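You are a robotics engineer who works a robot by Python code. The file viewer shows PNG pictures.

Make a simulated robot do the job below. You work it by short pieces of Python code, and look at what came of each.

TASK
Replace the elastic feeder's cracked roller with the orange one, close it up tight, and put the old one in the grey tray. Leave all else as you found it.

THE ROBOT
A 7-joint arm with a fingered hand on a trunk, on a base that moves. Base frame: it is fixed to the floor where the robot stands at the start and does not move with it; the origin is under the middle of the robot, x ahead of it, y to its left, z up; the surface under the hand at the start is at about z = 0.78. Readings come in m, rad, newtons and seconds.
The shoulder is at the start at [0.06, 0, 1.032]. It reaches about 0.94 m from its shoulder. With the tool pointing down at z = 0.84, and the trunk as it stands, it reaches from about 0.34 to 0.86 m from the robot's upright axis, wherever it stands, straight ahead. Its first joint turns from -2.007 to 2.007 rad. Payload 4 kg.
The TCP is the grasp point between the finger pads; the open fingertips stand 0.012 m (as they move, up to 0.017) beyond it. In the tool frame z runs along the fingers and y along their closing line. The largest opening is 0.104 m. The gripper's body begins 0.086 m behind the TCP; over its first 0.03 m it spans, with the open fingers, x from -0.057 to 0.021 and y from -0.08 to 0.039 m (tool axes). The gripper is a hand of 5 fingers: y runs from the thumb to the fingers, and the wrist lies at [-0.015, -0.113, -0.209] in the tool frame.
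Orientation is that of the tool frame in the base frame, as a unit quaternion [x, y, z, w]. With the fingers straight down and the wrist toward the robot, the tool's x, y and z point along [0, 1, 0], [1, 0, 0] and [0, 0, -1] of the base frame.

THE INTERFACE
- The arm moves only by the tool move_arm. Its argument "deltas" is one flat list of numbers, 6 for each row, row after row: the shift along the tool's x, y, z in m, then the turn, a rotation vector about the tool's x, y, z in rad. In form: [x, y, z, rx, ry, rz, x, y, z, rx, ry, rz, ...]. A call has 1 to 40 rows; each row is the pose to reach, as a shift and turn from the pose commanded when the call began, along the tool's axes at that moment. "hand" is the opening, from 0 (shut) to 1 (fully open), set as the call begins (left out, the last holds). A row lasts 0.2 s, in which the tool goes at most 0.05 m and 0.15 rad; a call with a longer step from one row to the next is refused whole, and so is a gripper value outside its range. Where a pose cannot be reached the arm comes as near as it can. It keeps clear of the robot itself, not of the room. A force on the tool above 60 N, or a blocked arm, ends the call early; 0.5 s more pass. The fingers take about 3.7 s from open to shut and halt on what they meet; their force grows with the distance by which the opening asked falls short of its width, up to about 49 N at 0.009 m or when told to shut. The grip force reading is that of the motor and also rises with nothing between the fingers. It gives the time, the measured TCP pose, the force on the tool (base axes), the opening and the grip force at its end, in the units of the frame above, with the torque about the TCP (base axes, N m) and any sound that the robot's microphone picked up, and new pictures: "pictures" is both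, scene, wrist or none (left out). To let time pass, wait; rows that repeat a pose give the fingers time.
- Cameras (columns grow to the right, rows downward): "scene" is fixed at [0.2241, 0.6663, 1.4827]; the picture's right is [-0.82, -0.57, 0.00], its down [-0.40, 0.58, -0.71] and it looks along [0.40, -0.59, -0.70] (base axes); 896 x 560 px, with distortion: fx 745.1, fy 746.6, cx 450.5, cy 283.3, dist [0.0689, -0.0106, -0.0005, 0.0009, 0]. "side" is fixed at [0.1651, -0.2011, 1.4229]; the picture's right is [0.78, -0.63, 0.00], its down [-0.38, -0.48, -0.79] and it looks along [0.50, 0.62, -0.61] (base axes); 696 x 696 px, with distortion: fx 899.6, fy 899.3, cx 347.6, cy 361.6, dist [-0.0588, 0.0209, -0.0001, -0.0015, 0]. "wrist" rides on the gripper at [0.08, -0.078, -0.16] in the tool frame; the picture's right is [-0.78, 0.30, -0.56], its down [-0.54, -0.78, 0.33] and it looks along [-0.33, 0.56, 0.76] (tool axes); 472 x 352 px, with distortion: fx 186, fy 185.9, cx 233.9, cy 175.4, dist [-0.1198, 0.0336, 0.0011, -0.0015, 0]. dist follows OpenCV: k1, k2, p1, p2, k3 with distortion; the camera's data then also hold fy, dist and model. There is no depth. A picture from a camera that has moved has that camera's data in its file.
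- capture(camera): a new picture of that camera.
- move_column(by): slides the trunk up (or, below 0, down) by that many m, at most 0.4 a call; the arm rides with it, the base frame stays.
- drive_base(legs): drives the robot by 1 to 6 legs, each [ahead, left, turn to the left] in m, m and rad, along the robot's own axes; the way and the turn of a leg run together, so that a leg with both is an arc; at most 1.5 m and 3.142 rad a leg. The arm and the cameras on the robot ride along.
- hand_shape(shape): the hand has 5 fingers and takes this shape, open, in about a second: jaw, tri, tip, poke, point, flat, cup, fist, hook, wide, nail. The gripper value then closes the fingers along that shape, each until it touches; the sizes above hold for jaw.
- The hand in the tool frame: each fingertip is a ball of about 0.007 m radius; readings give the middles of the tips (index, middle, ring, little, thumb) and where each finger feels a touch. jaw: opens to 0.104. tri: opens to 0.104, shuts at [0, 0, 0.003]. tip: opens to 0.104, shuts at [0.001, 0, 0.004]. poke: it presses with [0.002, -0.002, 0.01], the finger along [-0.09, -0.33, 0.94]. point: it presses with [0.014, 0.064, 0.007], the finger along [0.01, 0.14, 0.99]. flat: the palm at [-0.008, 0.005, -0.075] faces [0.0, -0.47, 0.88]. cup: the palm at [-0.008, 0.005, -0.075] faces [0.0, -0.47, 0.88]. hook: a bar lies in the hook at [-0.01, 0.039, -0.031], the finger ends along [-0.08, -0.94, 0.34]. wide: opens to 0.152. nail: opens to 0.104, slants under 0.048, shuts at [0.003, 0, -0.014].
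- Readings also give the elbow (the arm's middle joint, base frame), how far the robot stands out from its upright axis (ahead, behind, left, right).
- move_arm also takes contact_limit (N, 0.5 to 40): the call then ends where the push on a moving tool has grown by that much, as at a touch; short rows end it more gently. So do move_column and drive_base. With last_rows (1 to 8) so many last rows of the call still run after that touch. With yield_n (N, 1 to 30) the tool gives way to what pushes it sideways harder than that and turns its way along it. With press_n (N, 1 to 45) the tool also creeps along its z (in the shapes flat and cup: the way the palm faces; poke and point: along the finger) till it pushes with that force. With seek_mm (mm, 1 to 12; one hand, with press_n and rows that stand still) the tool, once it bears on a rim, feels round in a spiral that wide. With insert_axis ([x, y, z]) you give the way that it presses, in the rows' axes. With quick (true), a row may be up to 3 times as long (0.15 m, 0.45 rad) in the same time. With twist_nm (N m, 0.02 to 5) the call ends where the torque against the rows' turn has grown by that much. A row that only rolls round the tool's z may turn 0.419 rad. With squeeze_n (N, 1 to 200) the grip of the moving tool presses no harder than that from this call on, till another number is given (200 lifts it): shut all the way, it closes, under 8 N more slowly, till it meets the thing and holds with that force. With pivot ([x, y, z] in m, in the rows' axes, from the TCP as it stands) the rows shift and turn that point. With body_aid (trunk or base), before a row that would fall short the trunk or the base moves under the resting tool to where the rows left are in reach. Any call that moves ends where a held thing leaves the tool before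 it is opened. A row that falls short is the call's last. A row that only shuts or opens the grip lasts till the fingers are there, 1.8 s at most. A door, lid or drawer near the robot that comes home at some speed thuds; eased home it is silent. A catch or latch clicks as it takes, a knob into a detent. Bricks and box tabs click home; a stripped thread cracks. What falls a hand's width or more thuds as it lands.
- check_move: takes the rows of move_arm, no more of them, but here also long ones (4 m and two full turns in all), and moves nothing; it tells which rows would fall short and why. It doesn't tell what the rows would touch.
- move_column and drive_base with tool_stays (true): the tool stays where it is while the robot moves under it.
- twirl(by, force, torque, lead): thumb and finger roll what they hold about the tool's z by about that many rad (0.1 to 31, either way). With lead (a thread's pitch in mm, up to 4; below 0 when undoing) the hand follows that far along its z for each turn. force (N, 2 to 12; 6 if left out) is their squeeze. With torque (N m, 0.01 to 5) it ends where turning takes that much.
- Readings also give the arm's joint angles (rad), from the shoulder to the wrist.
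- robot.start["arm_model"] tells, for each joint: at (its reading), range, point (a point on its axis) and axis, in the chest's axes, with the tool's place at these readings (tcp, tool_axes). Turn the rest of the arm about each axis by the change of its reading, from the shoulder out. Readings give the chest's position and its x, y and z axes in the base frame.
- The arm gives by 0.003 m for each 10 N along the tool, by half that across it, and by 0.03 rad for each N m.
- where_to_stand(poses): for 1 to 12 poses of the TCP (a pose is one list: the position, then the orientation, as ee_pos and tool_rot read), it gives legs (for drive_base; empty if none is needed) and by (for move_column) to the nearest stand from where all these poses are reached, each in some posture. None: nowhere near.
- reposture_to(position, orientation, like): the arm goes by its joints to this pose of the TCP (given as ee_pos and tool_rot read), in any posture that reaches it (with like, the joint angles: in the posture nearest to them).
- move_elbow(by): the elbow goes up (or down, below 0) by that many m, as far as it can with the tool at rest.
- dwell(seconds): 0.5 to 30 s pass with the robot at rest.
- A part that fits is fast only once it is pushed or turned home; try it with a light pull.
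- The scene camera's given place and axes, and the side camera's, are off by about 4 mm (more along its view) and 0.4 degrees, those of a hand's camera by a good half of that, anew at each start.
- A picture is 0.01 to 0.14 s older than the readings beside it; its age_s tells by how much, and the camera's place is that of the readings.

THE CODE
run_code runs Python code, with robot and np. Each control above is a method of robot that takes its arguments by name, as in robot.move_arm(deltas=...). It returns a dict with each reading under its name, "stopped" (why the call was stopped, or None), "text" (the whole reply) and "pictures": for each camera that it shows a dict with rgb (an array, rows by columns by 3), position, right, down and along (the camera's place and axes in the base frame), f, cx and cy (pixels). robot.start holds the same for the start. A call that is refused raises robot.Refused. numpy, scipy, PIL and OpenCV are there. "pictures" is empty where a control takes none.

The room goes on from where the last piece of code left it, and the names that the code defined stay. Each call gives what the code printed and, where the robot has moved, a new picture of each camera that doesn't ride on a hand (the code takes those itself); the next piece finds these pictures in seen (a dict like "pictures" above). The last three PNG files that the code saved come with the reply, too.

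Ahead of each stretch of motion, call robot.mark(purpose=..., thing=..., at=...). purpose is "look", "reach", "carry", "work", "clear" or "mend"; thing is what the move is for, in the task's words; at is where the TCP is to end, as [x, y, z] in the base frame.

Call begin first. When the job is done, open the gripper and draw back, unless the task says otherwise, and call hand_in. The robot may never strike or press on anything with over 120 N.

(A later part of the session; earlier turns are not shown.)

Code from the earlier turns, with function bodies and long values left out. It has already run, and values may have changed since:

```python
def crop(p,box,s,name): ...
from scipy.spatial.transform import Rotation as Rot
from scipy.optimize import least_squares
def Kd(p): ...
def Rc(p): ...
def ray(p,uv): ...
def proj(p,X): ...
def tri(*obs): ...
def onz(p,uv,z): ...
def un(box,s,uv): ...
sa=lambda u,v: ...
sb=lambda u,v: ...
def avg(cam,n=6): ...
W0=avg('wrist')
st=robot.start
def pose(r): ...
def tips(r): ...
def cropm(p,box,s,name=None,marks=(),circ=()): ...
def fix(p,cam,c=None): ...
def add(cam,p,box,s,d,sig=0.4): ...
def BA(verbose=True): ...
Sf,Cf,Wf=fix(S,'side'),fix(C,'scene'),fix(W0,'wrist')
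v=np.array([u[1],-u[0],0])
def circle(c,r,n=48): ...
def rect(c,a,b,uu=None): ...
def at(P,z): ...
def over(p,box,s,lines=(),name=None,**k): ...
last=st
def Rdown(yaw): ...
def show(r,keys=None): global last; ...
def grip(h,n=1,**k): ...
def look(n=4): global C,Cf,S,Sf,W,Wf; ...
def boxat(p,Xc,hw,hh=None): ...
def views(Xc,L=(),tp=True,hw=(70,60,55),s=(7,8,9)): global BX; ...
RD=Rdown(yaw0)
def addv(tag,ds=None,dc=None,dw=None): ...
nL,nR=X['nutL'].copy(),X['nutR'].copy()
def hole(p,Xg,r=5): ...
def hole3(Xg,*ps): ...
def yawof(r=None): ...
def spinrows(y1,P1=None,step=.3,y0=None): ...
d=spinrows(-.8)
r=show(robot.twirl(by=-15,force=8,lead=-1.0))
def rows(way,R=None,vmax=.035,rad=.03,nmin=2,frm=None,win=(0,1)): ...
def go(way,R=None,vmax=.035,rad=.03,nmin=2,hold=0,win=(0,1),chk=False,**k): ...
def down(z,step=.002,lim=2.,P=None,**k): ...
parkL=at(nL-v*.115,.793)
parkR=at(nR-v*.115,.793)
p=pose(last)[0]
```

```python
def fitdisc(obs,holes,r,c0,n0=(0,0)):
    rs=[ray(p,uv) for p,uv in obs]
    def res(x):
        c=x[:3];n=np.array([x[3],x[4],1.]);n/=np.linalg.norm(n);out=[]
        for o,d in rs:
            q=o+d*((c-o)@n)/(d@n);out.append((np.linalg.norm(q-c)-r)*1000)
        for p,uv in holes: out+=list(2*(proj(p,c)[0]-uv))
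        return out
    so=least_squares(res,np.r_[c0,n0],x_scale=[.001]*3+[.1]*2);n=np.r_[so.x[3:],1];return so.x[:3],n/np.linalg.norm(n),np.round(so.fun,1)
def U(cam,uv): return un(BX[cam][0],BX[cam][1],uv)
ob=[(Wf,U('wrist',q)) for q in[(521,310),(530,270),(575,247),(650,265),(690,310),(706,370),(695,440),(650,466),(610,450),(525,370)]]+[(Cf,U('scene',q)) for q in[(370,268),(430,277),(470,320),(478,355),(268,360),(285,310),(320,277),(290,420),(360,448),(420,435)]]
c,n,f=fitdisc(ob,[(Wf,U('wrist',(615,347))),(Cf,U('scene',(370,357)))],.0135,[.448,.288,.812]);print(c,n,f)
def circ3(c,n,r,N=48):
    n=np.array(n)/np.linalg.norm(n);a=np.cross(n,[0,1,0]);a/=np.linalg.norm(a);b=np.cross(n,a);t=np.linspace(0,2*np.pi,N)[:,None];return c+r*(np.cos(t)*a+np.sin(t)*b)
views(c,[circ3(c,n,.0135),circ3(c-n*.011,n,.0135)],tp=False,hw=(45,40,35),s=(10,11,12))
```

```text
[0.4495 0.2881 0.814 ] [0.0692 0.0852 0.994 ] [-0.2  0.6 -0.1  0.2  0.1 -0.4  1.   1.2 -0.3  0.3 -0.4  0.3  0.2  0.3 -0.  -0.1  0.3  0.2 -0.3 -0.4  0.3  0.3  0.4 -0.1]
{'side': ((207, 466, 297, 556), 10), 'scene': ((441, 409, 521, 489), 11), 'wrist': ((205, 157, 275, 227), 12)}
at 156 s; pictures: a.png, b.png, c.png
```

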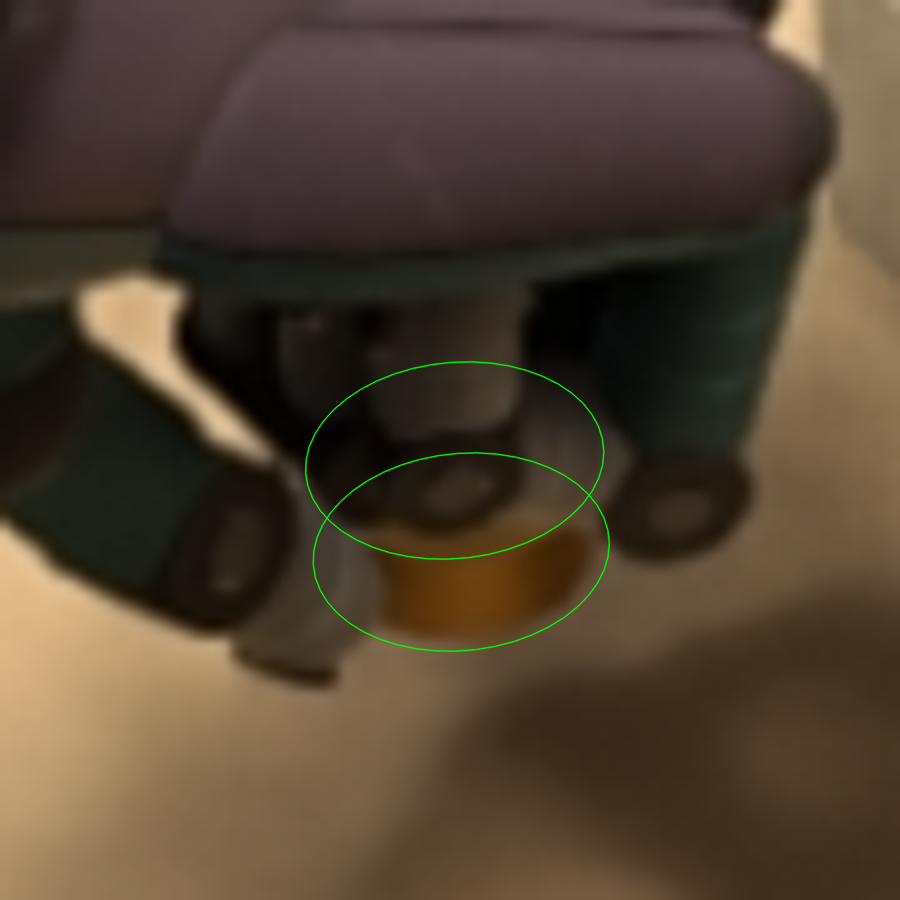

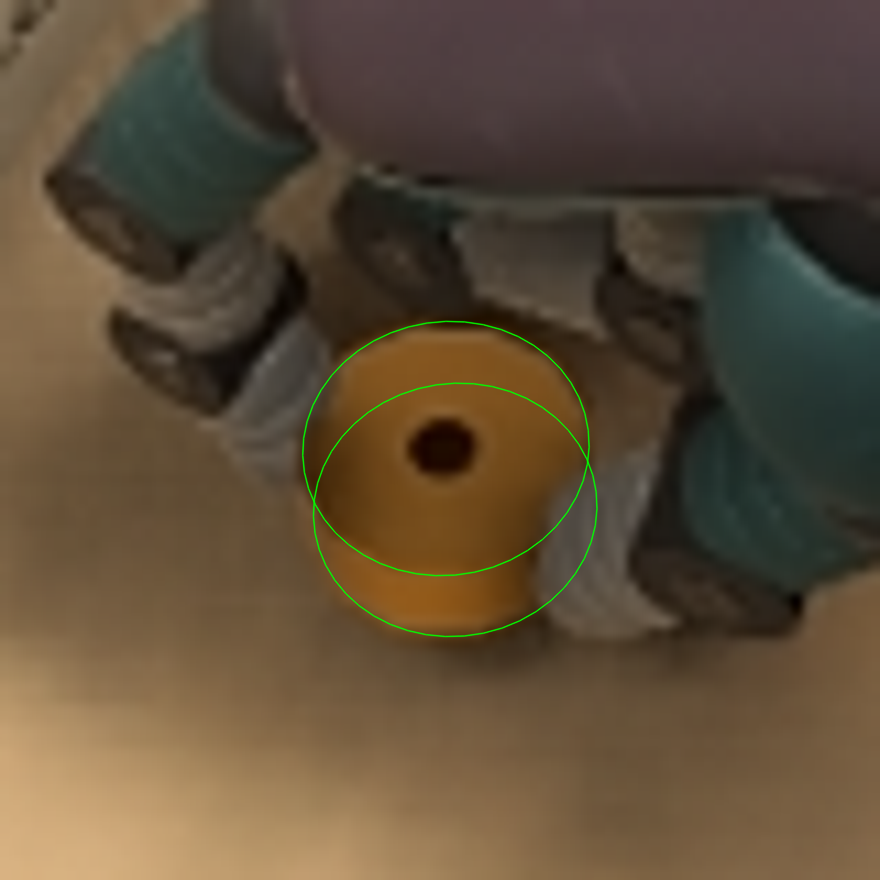

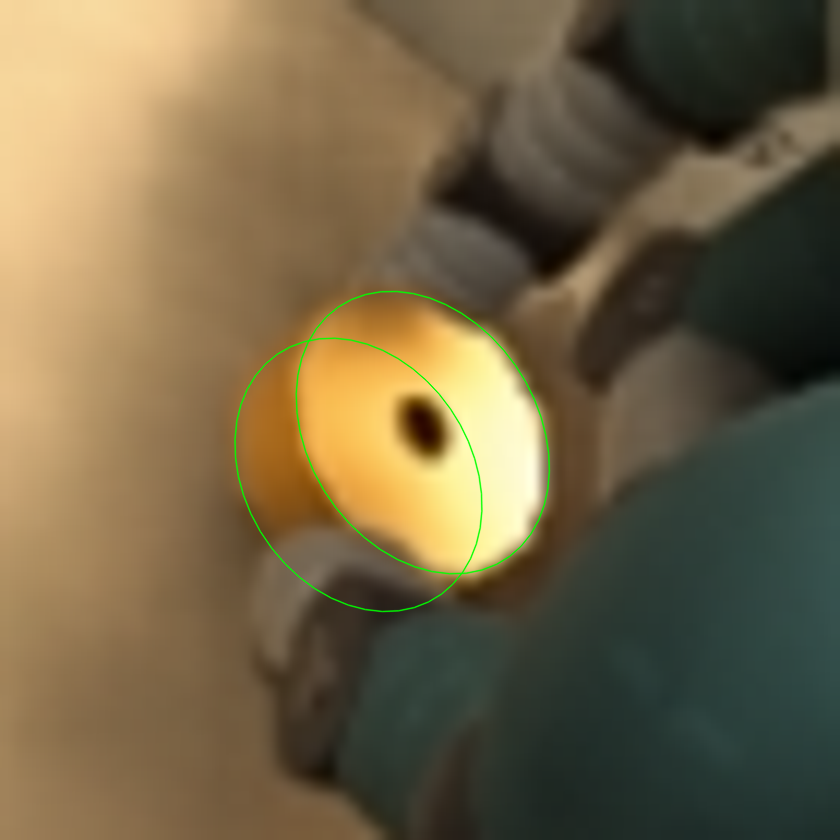

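```python
go([at(parkL,.801)],RD,nmin=5,squeeze_n=8)
look();views(tips(last)[[0,4]].mean(0),[],hw=(45,40,35),s=(10,11,12))
```

```text
{'stopped': None, 't': 157.5, 'ee_pos': [0.4323, 0.2882, 0.7999], 'tool_rot': [0.681, 0.733, 0.0, -0.001], 'force': [0.2, -0.7, -0.4], 'ft_torque': [0.0, 0.02, 0.01], 'finger_gap': 0.0213, 'grip_force': 8.8, 'shape': 'tip', 'fingertips': [[0.0, 0.0163, 0.0034], [-0.0085, -0.0015, -0.059], [-0.0254, -0.004, -0.0666], [-0.0373, -0.0053, -0.0714], [-0.0006, -0.0192, 0.0036]], 'touch': [[0.0012, 0.0121, 0.0048], None, None, None, [-0.0001, -0.0135, 0.0024]], 'joint angles': [-1.41, 0.773, -0.749, 2.03, 0.548, 0.038, 0.326], "joints allow a turn about the tool's z of": [2.967, -4.363]}
{'side': ((191, 489, 281, 579), 10), 'scene': ((456, 427, 536, 507), 11), 'wrist': ((194, 175, 264, 245), 12)}
at 158 s; pictures: scene, side, a.png, b.png, c.png
```

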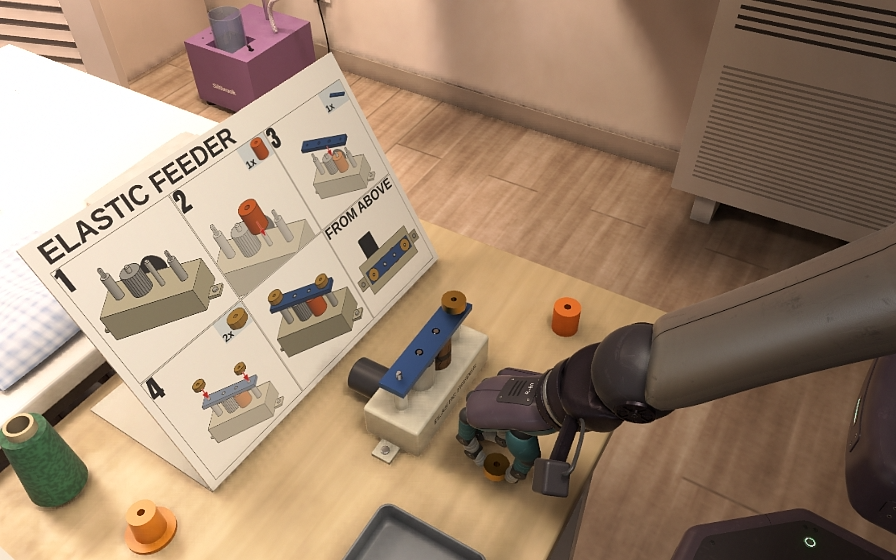

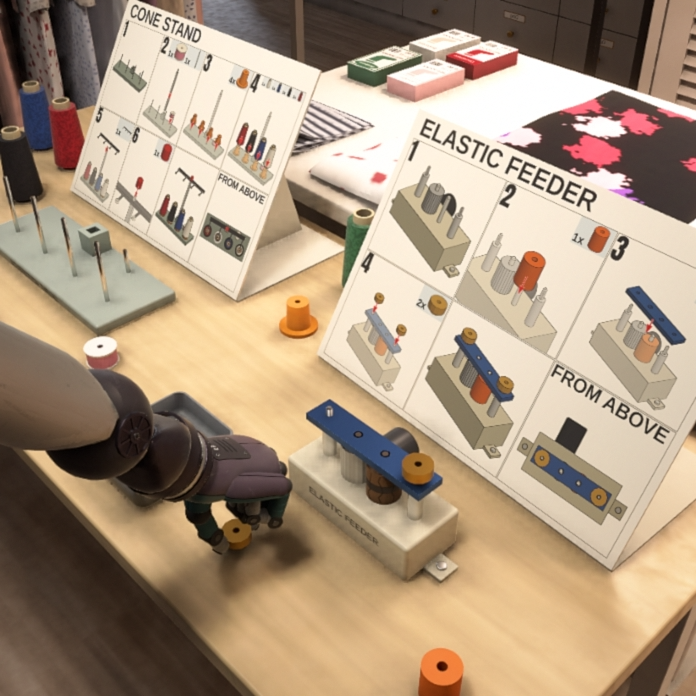

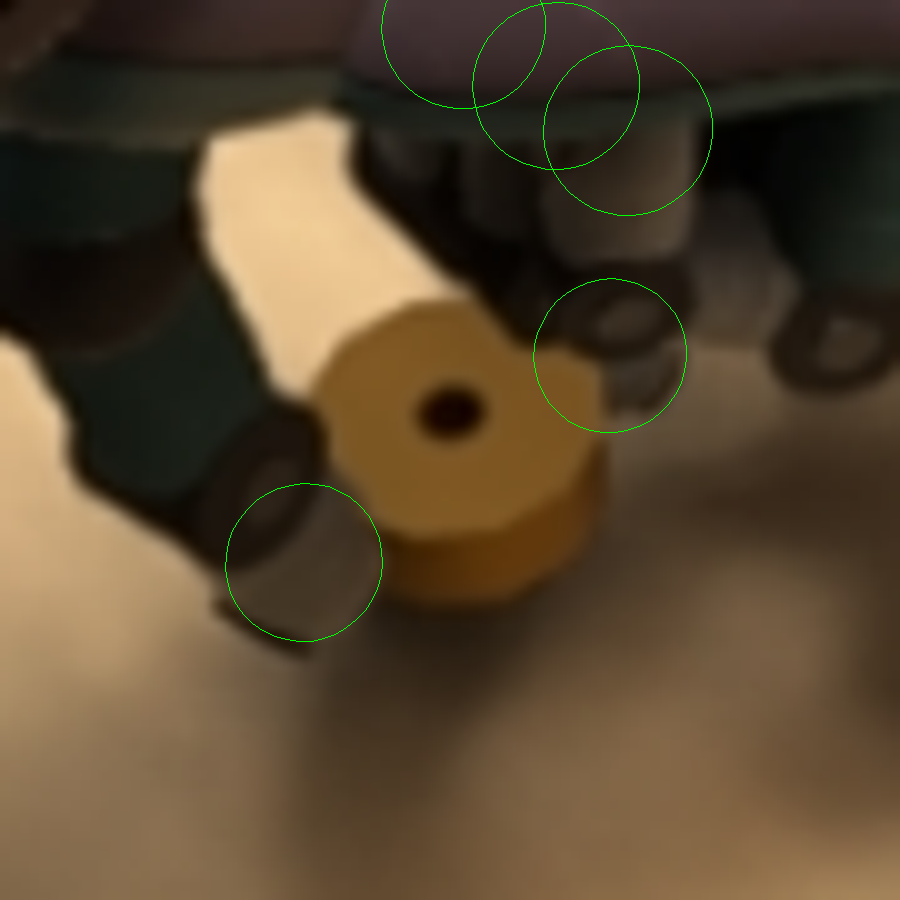

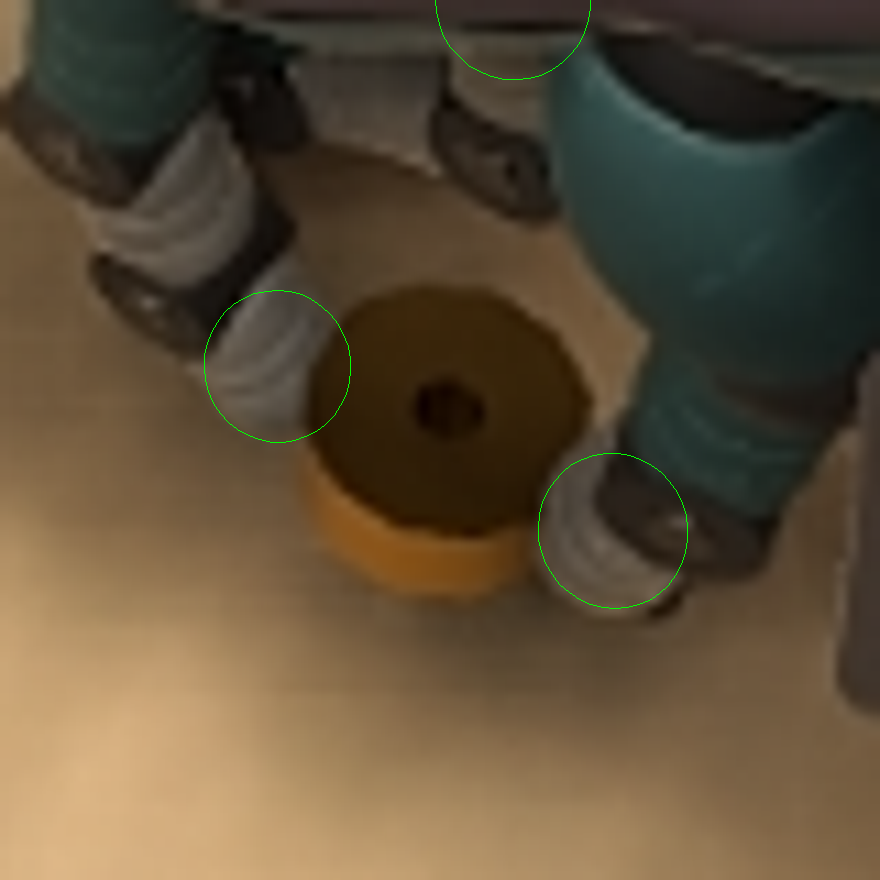

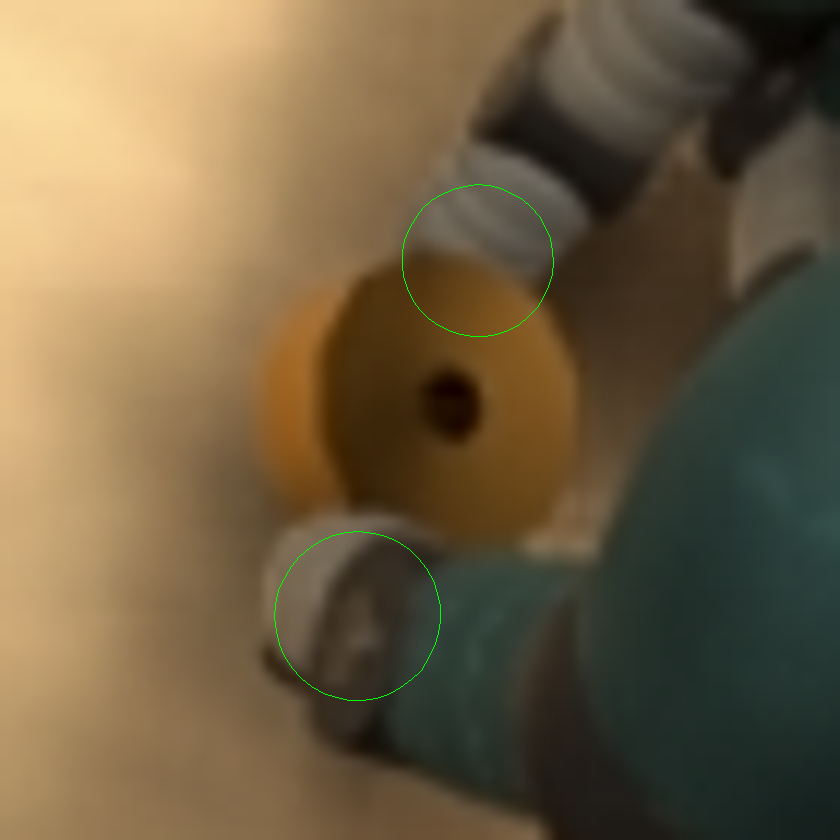

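```python
r=down(.788,.002,2.5)
if r['stopped']:
    robot.mark(purpose='clear',thing='left thumb nut',at=at(parkL,.83).tolist())
    grip(.38)
look();views(at(parkL,.795),[],hw=(45,40,35),s=(10,11,12));print(hole3(at(parkL,.796),Sf,Cf))
```

```text
{'stopped': "stopped in row 6: the force on the tool changed by as much as was asked; the commanded pose now lies on the row's line, as far along as the tool got", 't': 159.2, 'ee_pos': [0.432, 0.2899, 0.7924], 'tool_rot': [0.681, 0.733, 0.0, -0.001], 'force': [0.6, -0.2, 0.1], 'ft_torque': [0.01, 0.0, -0.01], 'finger_gap': 0.0188, 'grip_force': 7.9, 'shape': 'tip', 'fingertips': [[-0.0003, 0.0167, 0.0037], [-0.0085, -0.0015, -0.059], [-0.0254, -0.004, -0.0666], [-0.0373, -0.0053, -0.0714], [-0.0001, -0.0194, 0.0033]], 'touch': [[0.0004, 0.0124, 0.0049], None, None, None, [0.0004, -0.0134, 0.0035]], 'joint angles': [-1.395, 0.787, -0.728, 2.025, 0.552, 0.021, 0.33], "joints allow a turn about the tool's z of": [2.967, -4.363], 'stopped in row 6': "the force on the tool changed by as much as was asked; the commanded pose now lies on the row's line, as far along as the tool got"}
{'stopped': None, 't': 160.9, 'ee_pos': [0.4319, 0.29, 0.7923], 'tool_rot': [0.681, 0.733, 0.0, -0.001], 'force': [0.1, 0.2, 0.1], 'mean force': [0.03, 0.01, 0.31], 'ft_torque': [0.01, -0.01, 0.02], 'finger_gap': 0.0408, 'grip_force': 0.0, 'shape': 'tip', 'fingertips': [[-0.0002, 0.0278, 0.0038], [-0.0084, -0.0042, -0.0473], [-0.0256, -0.0063, -0.0559], [-0.0363, -0.0082, -0.0615], [0.0001, -0.0283, 0.0026]], 'joint angles': [-1.395, 0.787, -0.726, 2.026, 0.552, 0.021, 0.33], "joints allow a turn about the tool's z of": [2.967, -4.363]}
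{'side': ((192, 490, 282, 580), 10), 'scene': ((455, 428, 535, 508), 11), 'wrist': ((196, 172, 266, 242), 12)}
(array([0.4311, 0.2883, 0.7956]), array([0.0001, 0.0001]))
at 161 s; pictures: scene, side, a.png, b.png, c.png
```

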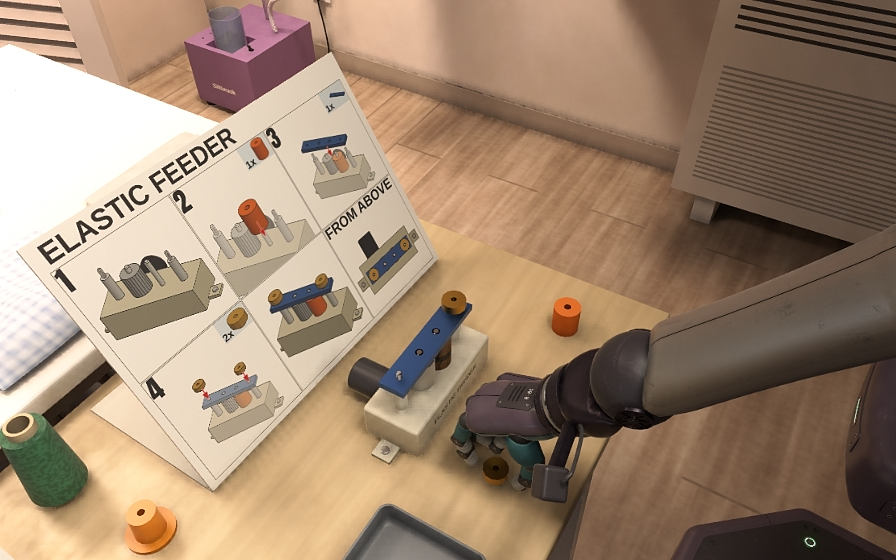

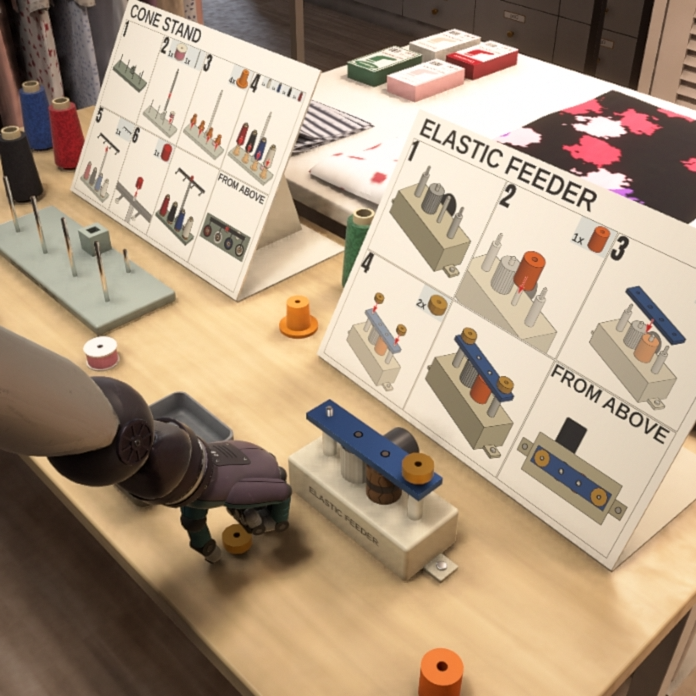

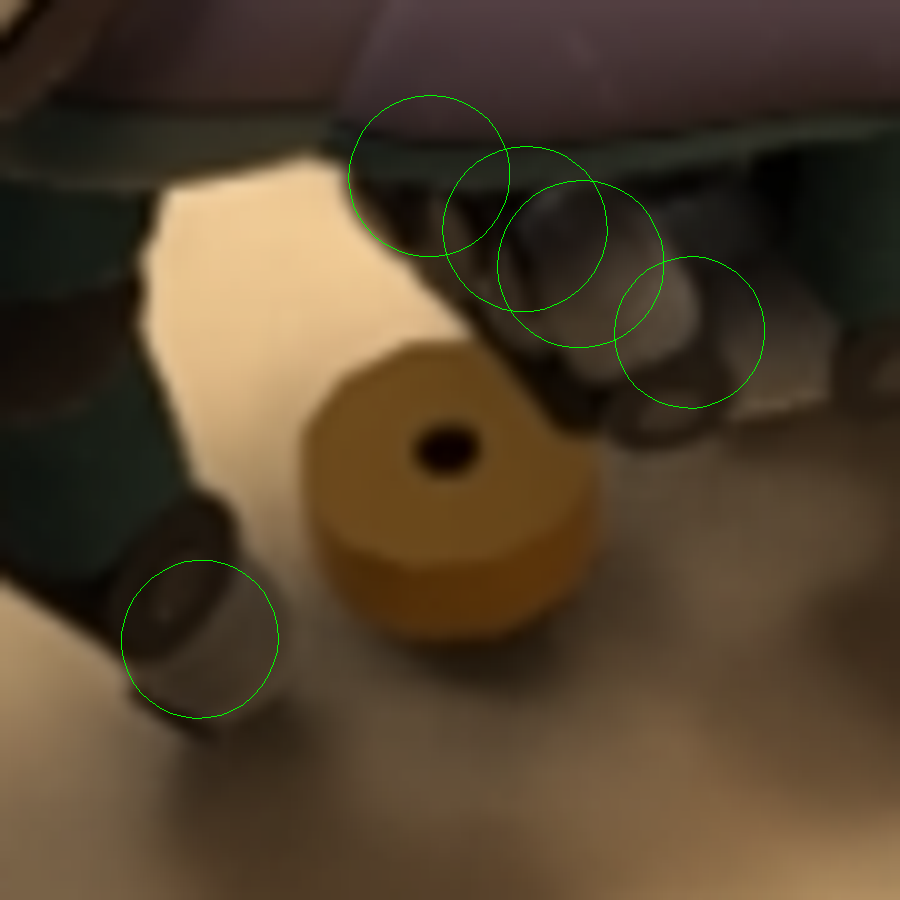

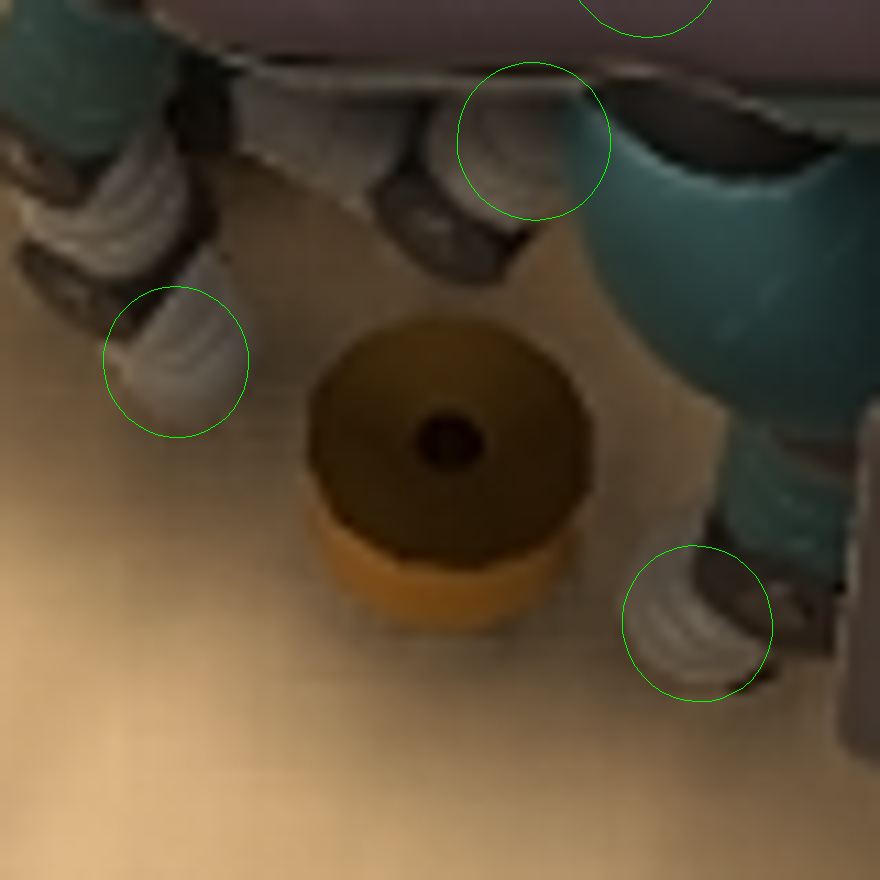

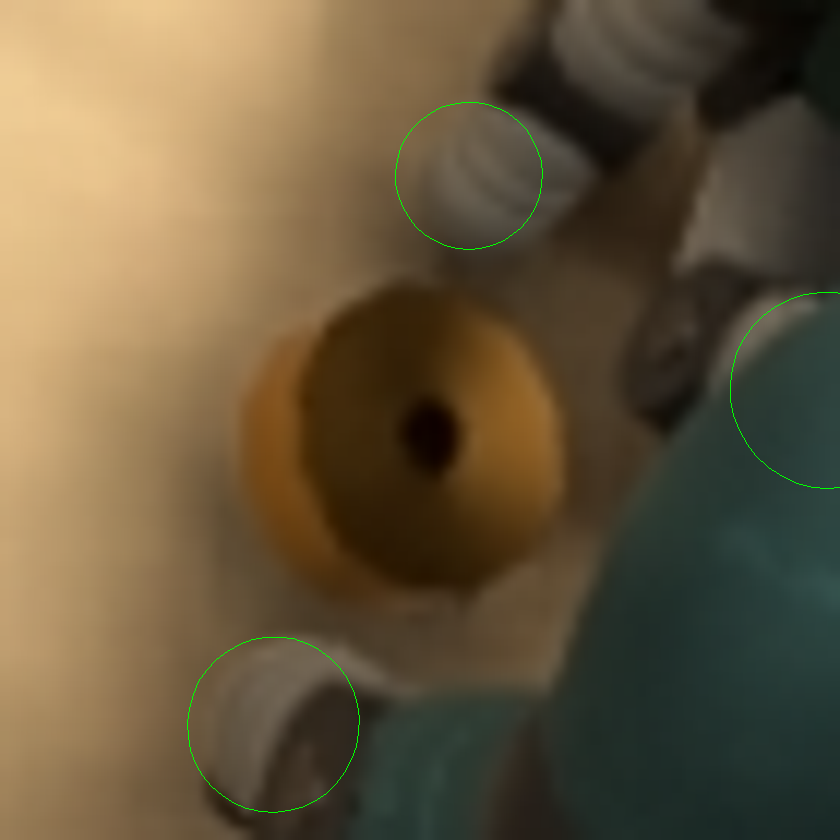

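```python
pL=hole3(at(parkL,.796),Sf,Cf)[0]
robot.mark(purpose='reach',thing='right thumb nut of the elastic feeder',at=at(nR,.887).tolist())
R1=Rdown(-.8);p=pose(last)[0]
go([at(p,.935),at(nR,.935),at(nR,.903)],R1,rad=.06,win=(.15,.9),chk=True)
go([at(nR,.887)+R1[:,1]*.0005],R1,nmin=3,hand=.34)
look();views(at(nR,.89),[circle(nR,.0138)],hw=(45,40,35),s=(10,11,12))
```

```text
{'stopped': None, 't': 164.2, 'ee_pos': [0.5549, 0.1846, 0.9045], 'tool_rot': [0.927, 0.374, 0.001, -0.002], 'force': [0.9, 0.7, -0.4], 'ft_torque': [0.01, -0.03, 0.01], 'finger_gap': 0.0409, 'grip_force': 0.0, 'shape': 'tip', 'fingertips': [[-0.0002, 0.0278, 0.0038], [-0.0084, -0.0042, -0.0473], [-0.0257, -0.0071, -0.0548], [-0.0363, -0.0082, -0.0615], [0.0001, -0.0283, 0.0026]], 'joint angles': [-1.351, 1.072, -1.316, 1.62, 0.56, 0.855, 0.909], "joints allow a turn about the tool's z of": [2.094, -4.363]}
{'stopped': None, 't': 165.2, 'ee_pos': [0.5538, 0.1848, 0.8858], 'tool_rot': [0.927, 0.375, 0.002, 0.003], 'force': [-0.3, 0.2, 0.0], 'ft_torque': [0.0, -0.03, -0.01], 'finger_gap': 0.0382, 'grip_force': 0.2, 'shape': 'tip', 'fingertips': [[0.0008, 0.0248, 0.0043], [-0.0084, -0.0042, -0.0473], [-0.0252, -0.0076, -0.056], [-0.0371, -0.0078, -0.0619], [0.0002, -0.0268, 0.003]], 'joint angles': [-1.347, 1.1, -1.292, 1.63, 0.572, 0.824, 0.923], "joints allow a turn about the tool's z of": [2.094, -4.538]}
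{'side': ((373, 417, 463, 507), 10), 'scene': ((413, 258, 493, 338), 11), 'wrist': ((198, 171, 268, 241), 12)}
at 165 s; pictures: scene, side, a.png, b.png, c.png
```

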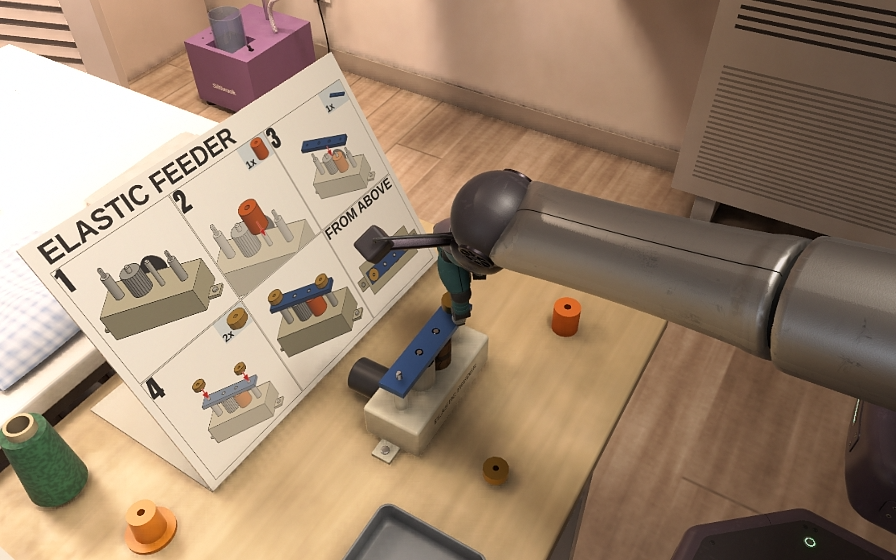

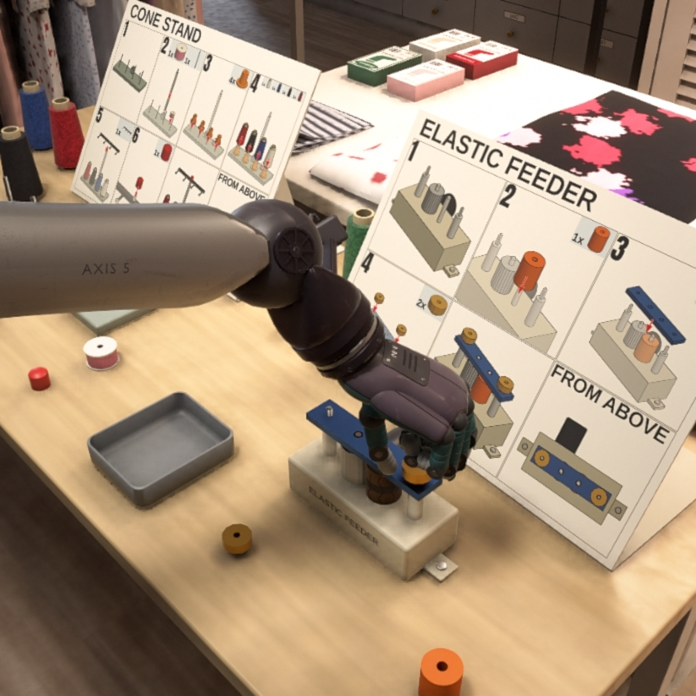

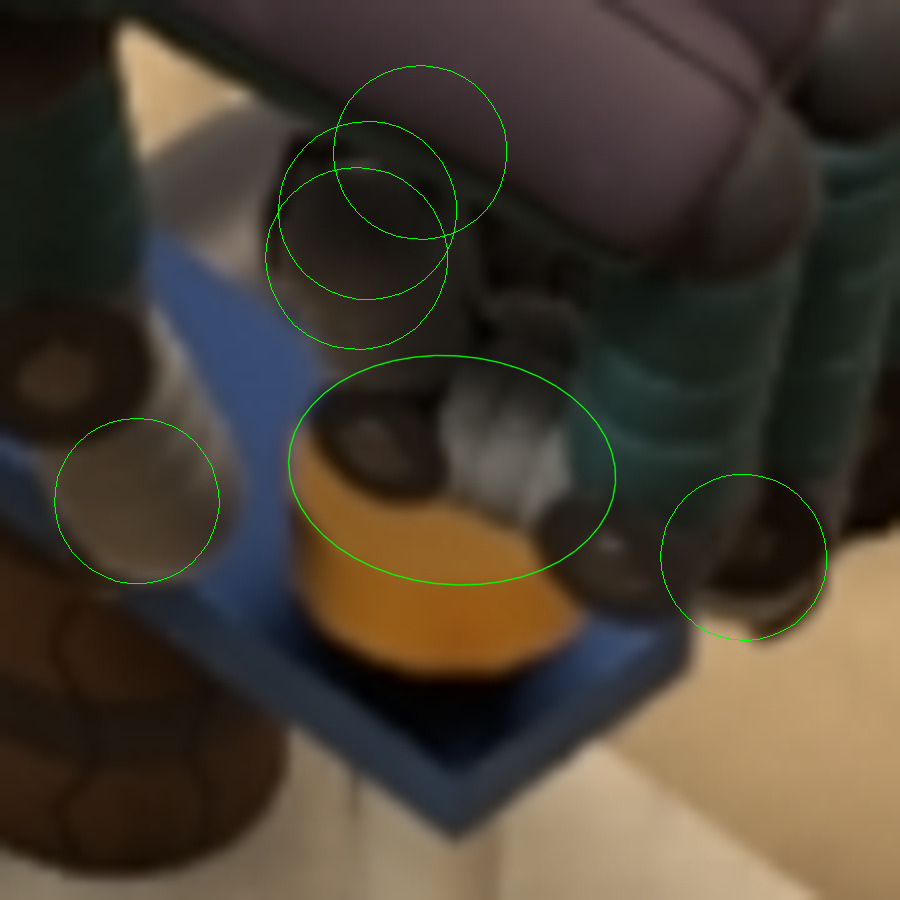

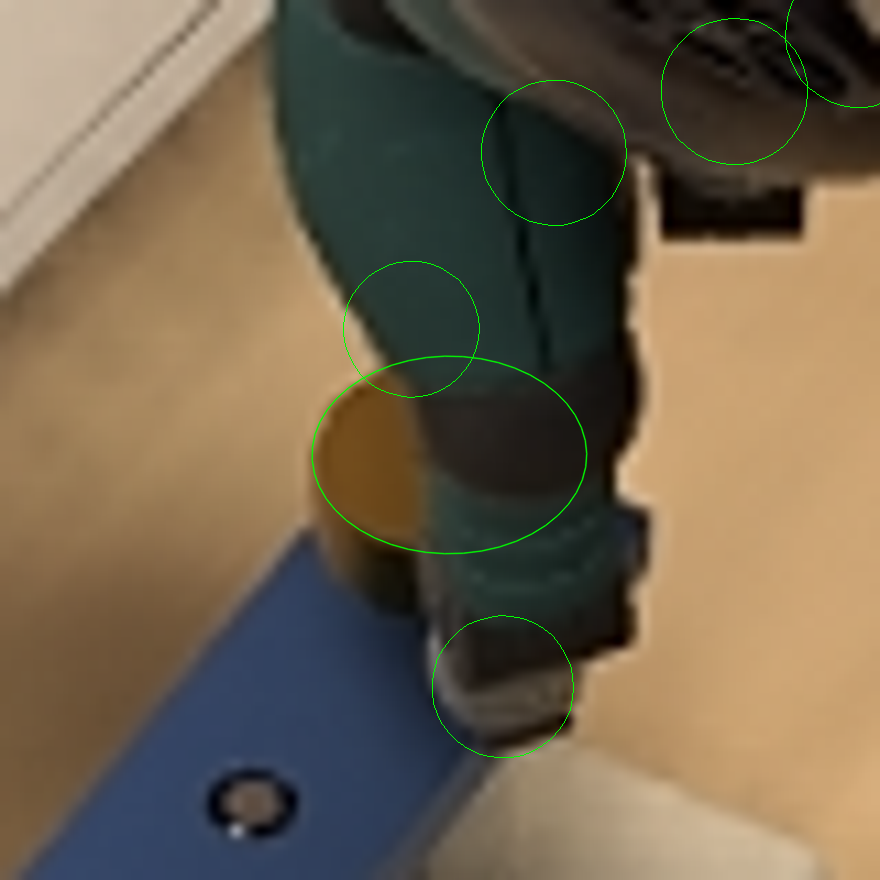

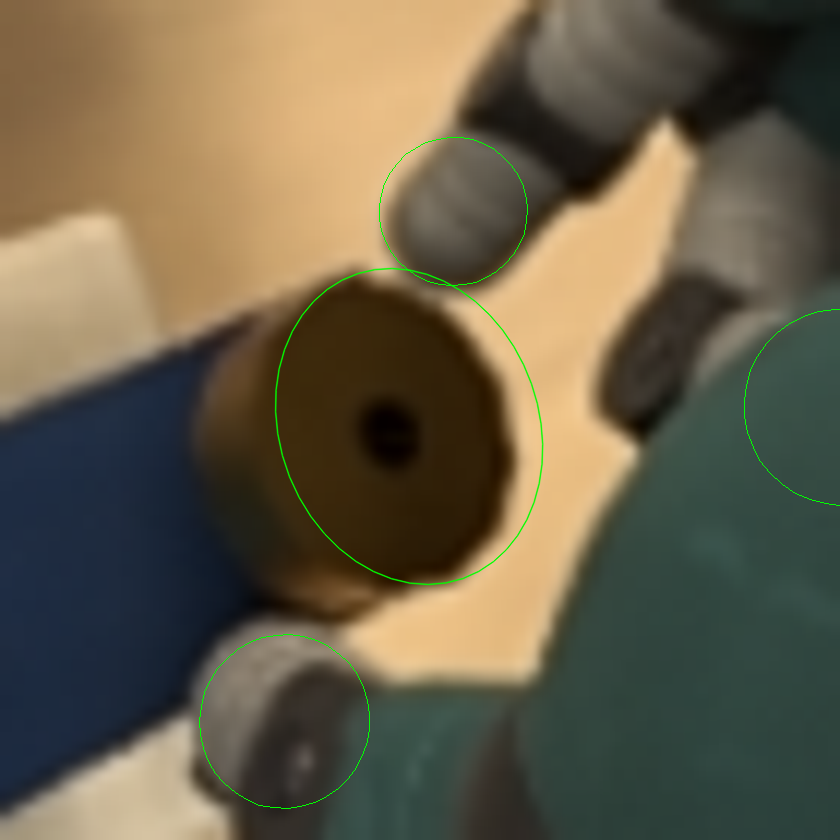

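```python
def intool(P,r=None):
    p,R=pose(r or last);return R.T@(P-p)
q=onz(Wf,U('wrist',(388,433)),nR[2]);print(intool(q),intool(nR))
AM=st['arm_model']
def fk(r):
    q=np.array(r['joint angles'])-AM['at'];Rm=np.eye(3);t=np.zeros(3)
    for i in range(7):
        a=np.array(AM['axis'][i]);a/=np.linalg.norm(a);pt=np.array(AM['point'][i]);Ri=Rot.from_rotvec(a*q[i]).as_matrix()
        t=t+Rm@(pt-Ri@pt);Rm=Rm@Ri
    Cx=np.array(r['chest axes']).T
    return np.array(r['chest position'])+Cx@(Rm@AM['tcp']+t),Cx@Rm@np.array(AM['tool_axes']).T
print(fk(last)[0],pose(last)[0],fk(st)[0],pose(st)[0]);print(intool(W['position']),intool(W0['position'],st))
```

```text
[ 0.0031 -0.0024 -0.003 ] [ 0.0011 -0.0003 -0.003 ]
[0.5526 0.1828 0.8874] [0.5538 0.1848 0.8858] [0.4675 0.2934 0.9943] [0.4693 0.2945 0.9942]
[ 0.0819 -0.0785 -0.1587] [ 0.0815 -0.078  -0.1585]
at 165 s; pictures: none, as the robot has not moved
```

```python
show(robot.move_arm(deltas=[.0013,-.0005,0,0,0,0]))
robot.mark(purpose='work',thing='right thumb nut: unscrew',at=at(nR,.895).tolist())
r=show(robot.twirl(by=-31,force=8,lead=-1.0));print(r['text'][-200:])
look();views(at(nR,.89),[circle(nR,.0138)],hw=(45,40,35),s=(10,11,12))
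```

```text
{'stopped': None, 't': 166.1, 'ee_pos': [0.5545, 0.1853, 0.8858], 'tool_rot': [0.927, 0.375, 0.002, 0.003], 'force': [0.6, -0.4, 0.3], 'ft_torque': [-0.02, -0.01, 0.02], 'finger_gap': 0.0381, 'grip_force': 0.1, 'shape': 'tip', 'fingertips': [[0.0008, 0.0248, 0.0043], [-0.0084, -0.0042, -0.0473], [-0.0252, -0.0076, -0.056], [-0.0371, -0.0078, -0.0619], [0.0002, -0.0268, 0.003]], 'joint angles': [-1.347, 1.101, -1.292, 1.627, 0.572, 0.824, 0.925], "joints allow a turn about the tool's z of": [2.094, -4.538]}
{'stopped': None, 't': 238.7, 'ee_pos': [0.5538, 0.1863, 0.8883], 'tool_rot': [0.788, -0.616, -0.003, -0.001], 'force': [-1.0, -0.2, -0.4], 'mean force': [-0.2, -0.31, -0.08], 'ft_torque': [0.01, 0.01, 0.02], 'finger_gap': 0.0344, 'grip_force': 0.0, 'shape': 'tip', 'fingertips': [[0.0008, 0.0248, 0.0043], [-0.0082, -0.0045, -0.0478], [-0.0252, -0.0076, -0.056], [-0.0371, -0.0078, -0.0619], [0.0002, -0.0268, 0.003]], 'joint angles': [-0.052, 1.194, 0.88, 0.806, -0.546, 1.986, -2.705], 'fingers rolled': -16.755, 'strokes': 6}
0.001]
stands out: [0.728, 0.276, 0.286, 0.276]
chest position: [0.0016, 0.001, 1.0316]
chest axes: [[1.0, 0.0, -0.0022], [0.0, 1.0, -0.0012], [0.0022, 0.0012, 1.0]]
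fingers rolled: -16.755
strokes: 6
{'side': ((373, 417, 463, 507), 10), 'scene': ((413, 258, 493, 338), 11), 'wrist': ((195, 171, 265, 241), 12)}
at 239 s; pictures: scene, side, a.png, b.png, c.png
```

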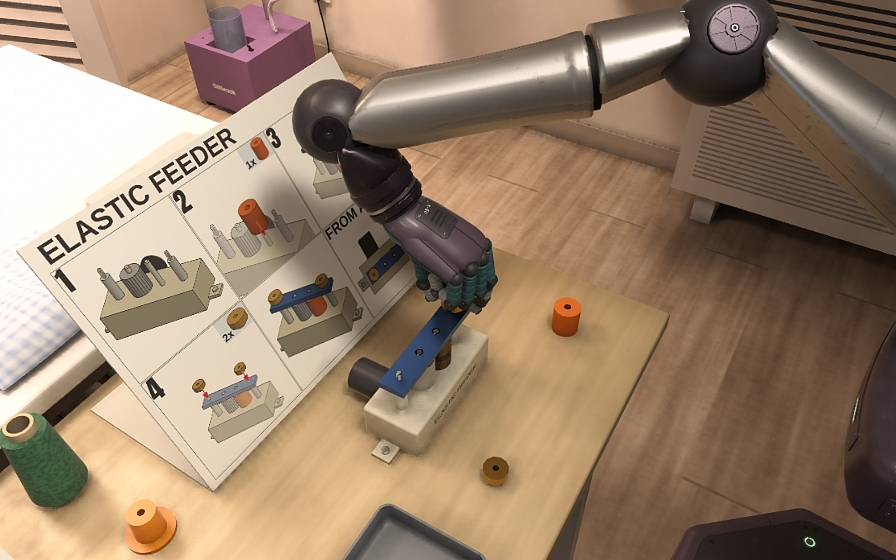

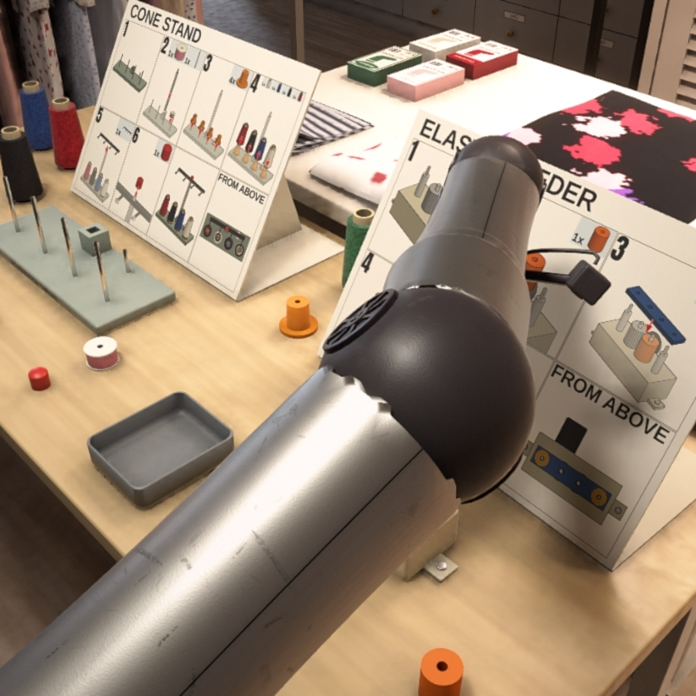

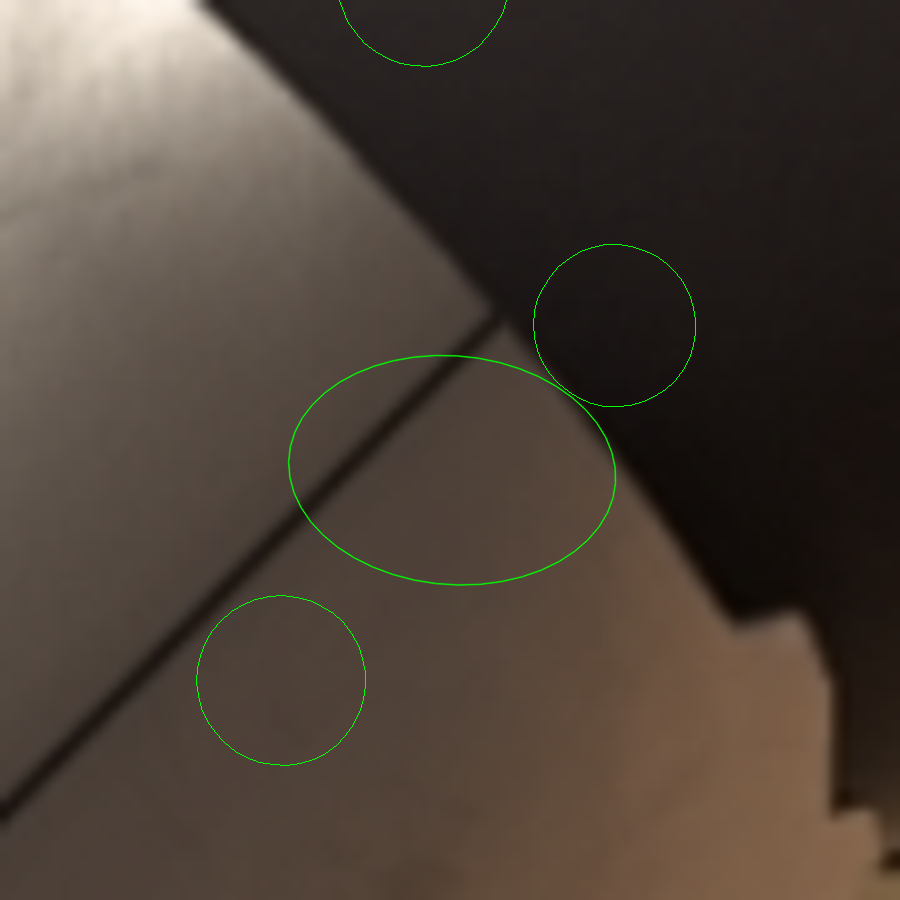

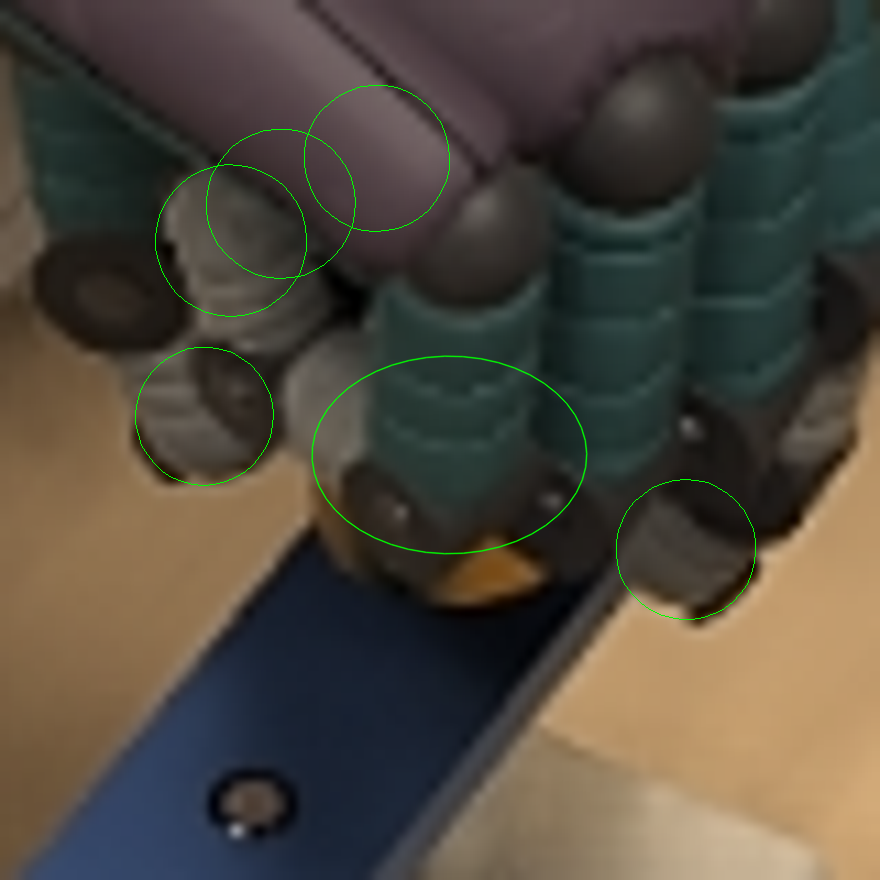

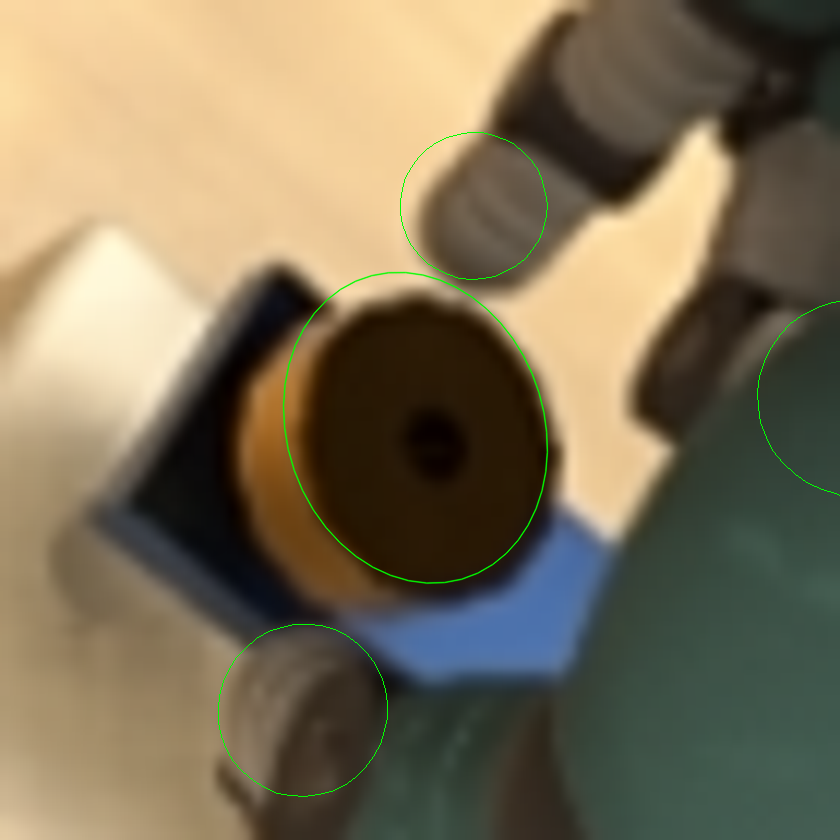

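```python
d=spinrows(-.8,y0=yawof()%(2*np.pi))
t=robot.check_move(deltas=d.ravel().tolist())['text'];print(d[-1],t);assert t.startswith('every')
show(robot.move_arm(deltas=d.ravel().tolist()))
r=show(robot.twirl(by=-15,force=8,lead=-1.0))
look();views(at(nR,.89),[circle(nR,.0138)],hw=(45,40,35),s=(10,11,12))
```

```text
[0.     0.     0.     0.     0.     4.1854] every row is in reach
fingertips at the last pose, as now bent (base frame): [[0.572, 0.168, 0.885], [0.546, 0.182, 0.937], [0.532, 0.173, 0.945], [0.522, 0.165, 0.951], [0.536, 0.204, 0.887]]
{'stopped': None, 't': 242.8, 'ee_pos': [0.5545, 0.1845, 0.8897], 'tool_rot': [0.926, 0.378, -0.001, -0.003], 'force': [0.8, -0.1, -0.8], 'ft_torque': [-0.02, 0.02, -0.03], 'finger_gap': 0.0343, 'grip_force': 0.0, 'shape': 'tip', 'fingertips': [[0.0008, 0.0248, 0.0043], [-0.0082, -0.0045, -0.0478], [-0.0251, -0.0072, -0.0551], [-0.0371, -0.0078, -0.0619], [0.0002, -0.0268, 0.003]], 'joint angles': [-1.178, 0.82, -0.913, 1.628, 0.005, 0.742, 1.311], "joints allow a turn about the tool's z of": [2.094, -4.538]}
{'stopped': 'it has come off its thread and is still held', 't': 282.6, 'ee_pos': [0.556, 0.1851, 0.8933], 'tool_rot': [0.787, -0.617, -0.006, 0.0], 'force': [0.5, 0.1, -0.7], 'ft_torque': [0.0, 0.02, 0.01], 'finger_gap': 0.0231, 'grip_force': 7.8, 'shape': 'tip', 'fingertips': [[-0.0001, 0.0167, 0.0039], [-0.0077, -0.0027, -0.0573], [-0.0254, -0.0041, -0.066], [-0.0366, -0.0055, -0.0711], [0.0012, -0.0183, 0.0033]], 'touch': [[-0.0002, 0.0135, 0.0033], None, None, None, [0.0, -0.0135, 0.003]], 'joint angles': [-0.047, 1.201, 0.908, 0.791, -0.562, 2.009, -2.695], 'fingers rolled': -10.472, 'strokes': 4}
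{'side': ((373, 417, 463, 507), 10), 'scene': ((413, 258, 493, 338), 11), 'wrist': ((194, 171, 264, 241), 12)}
at 283 s; pictures: scene, side, a.png, b.png, c.png
```

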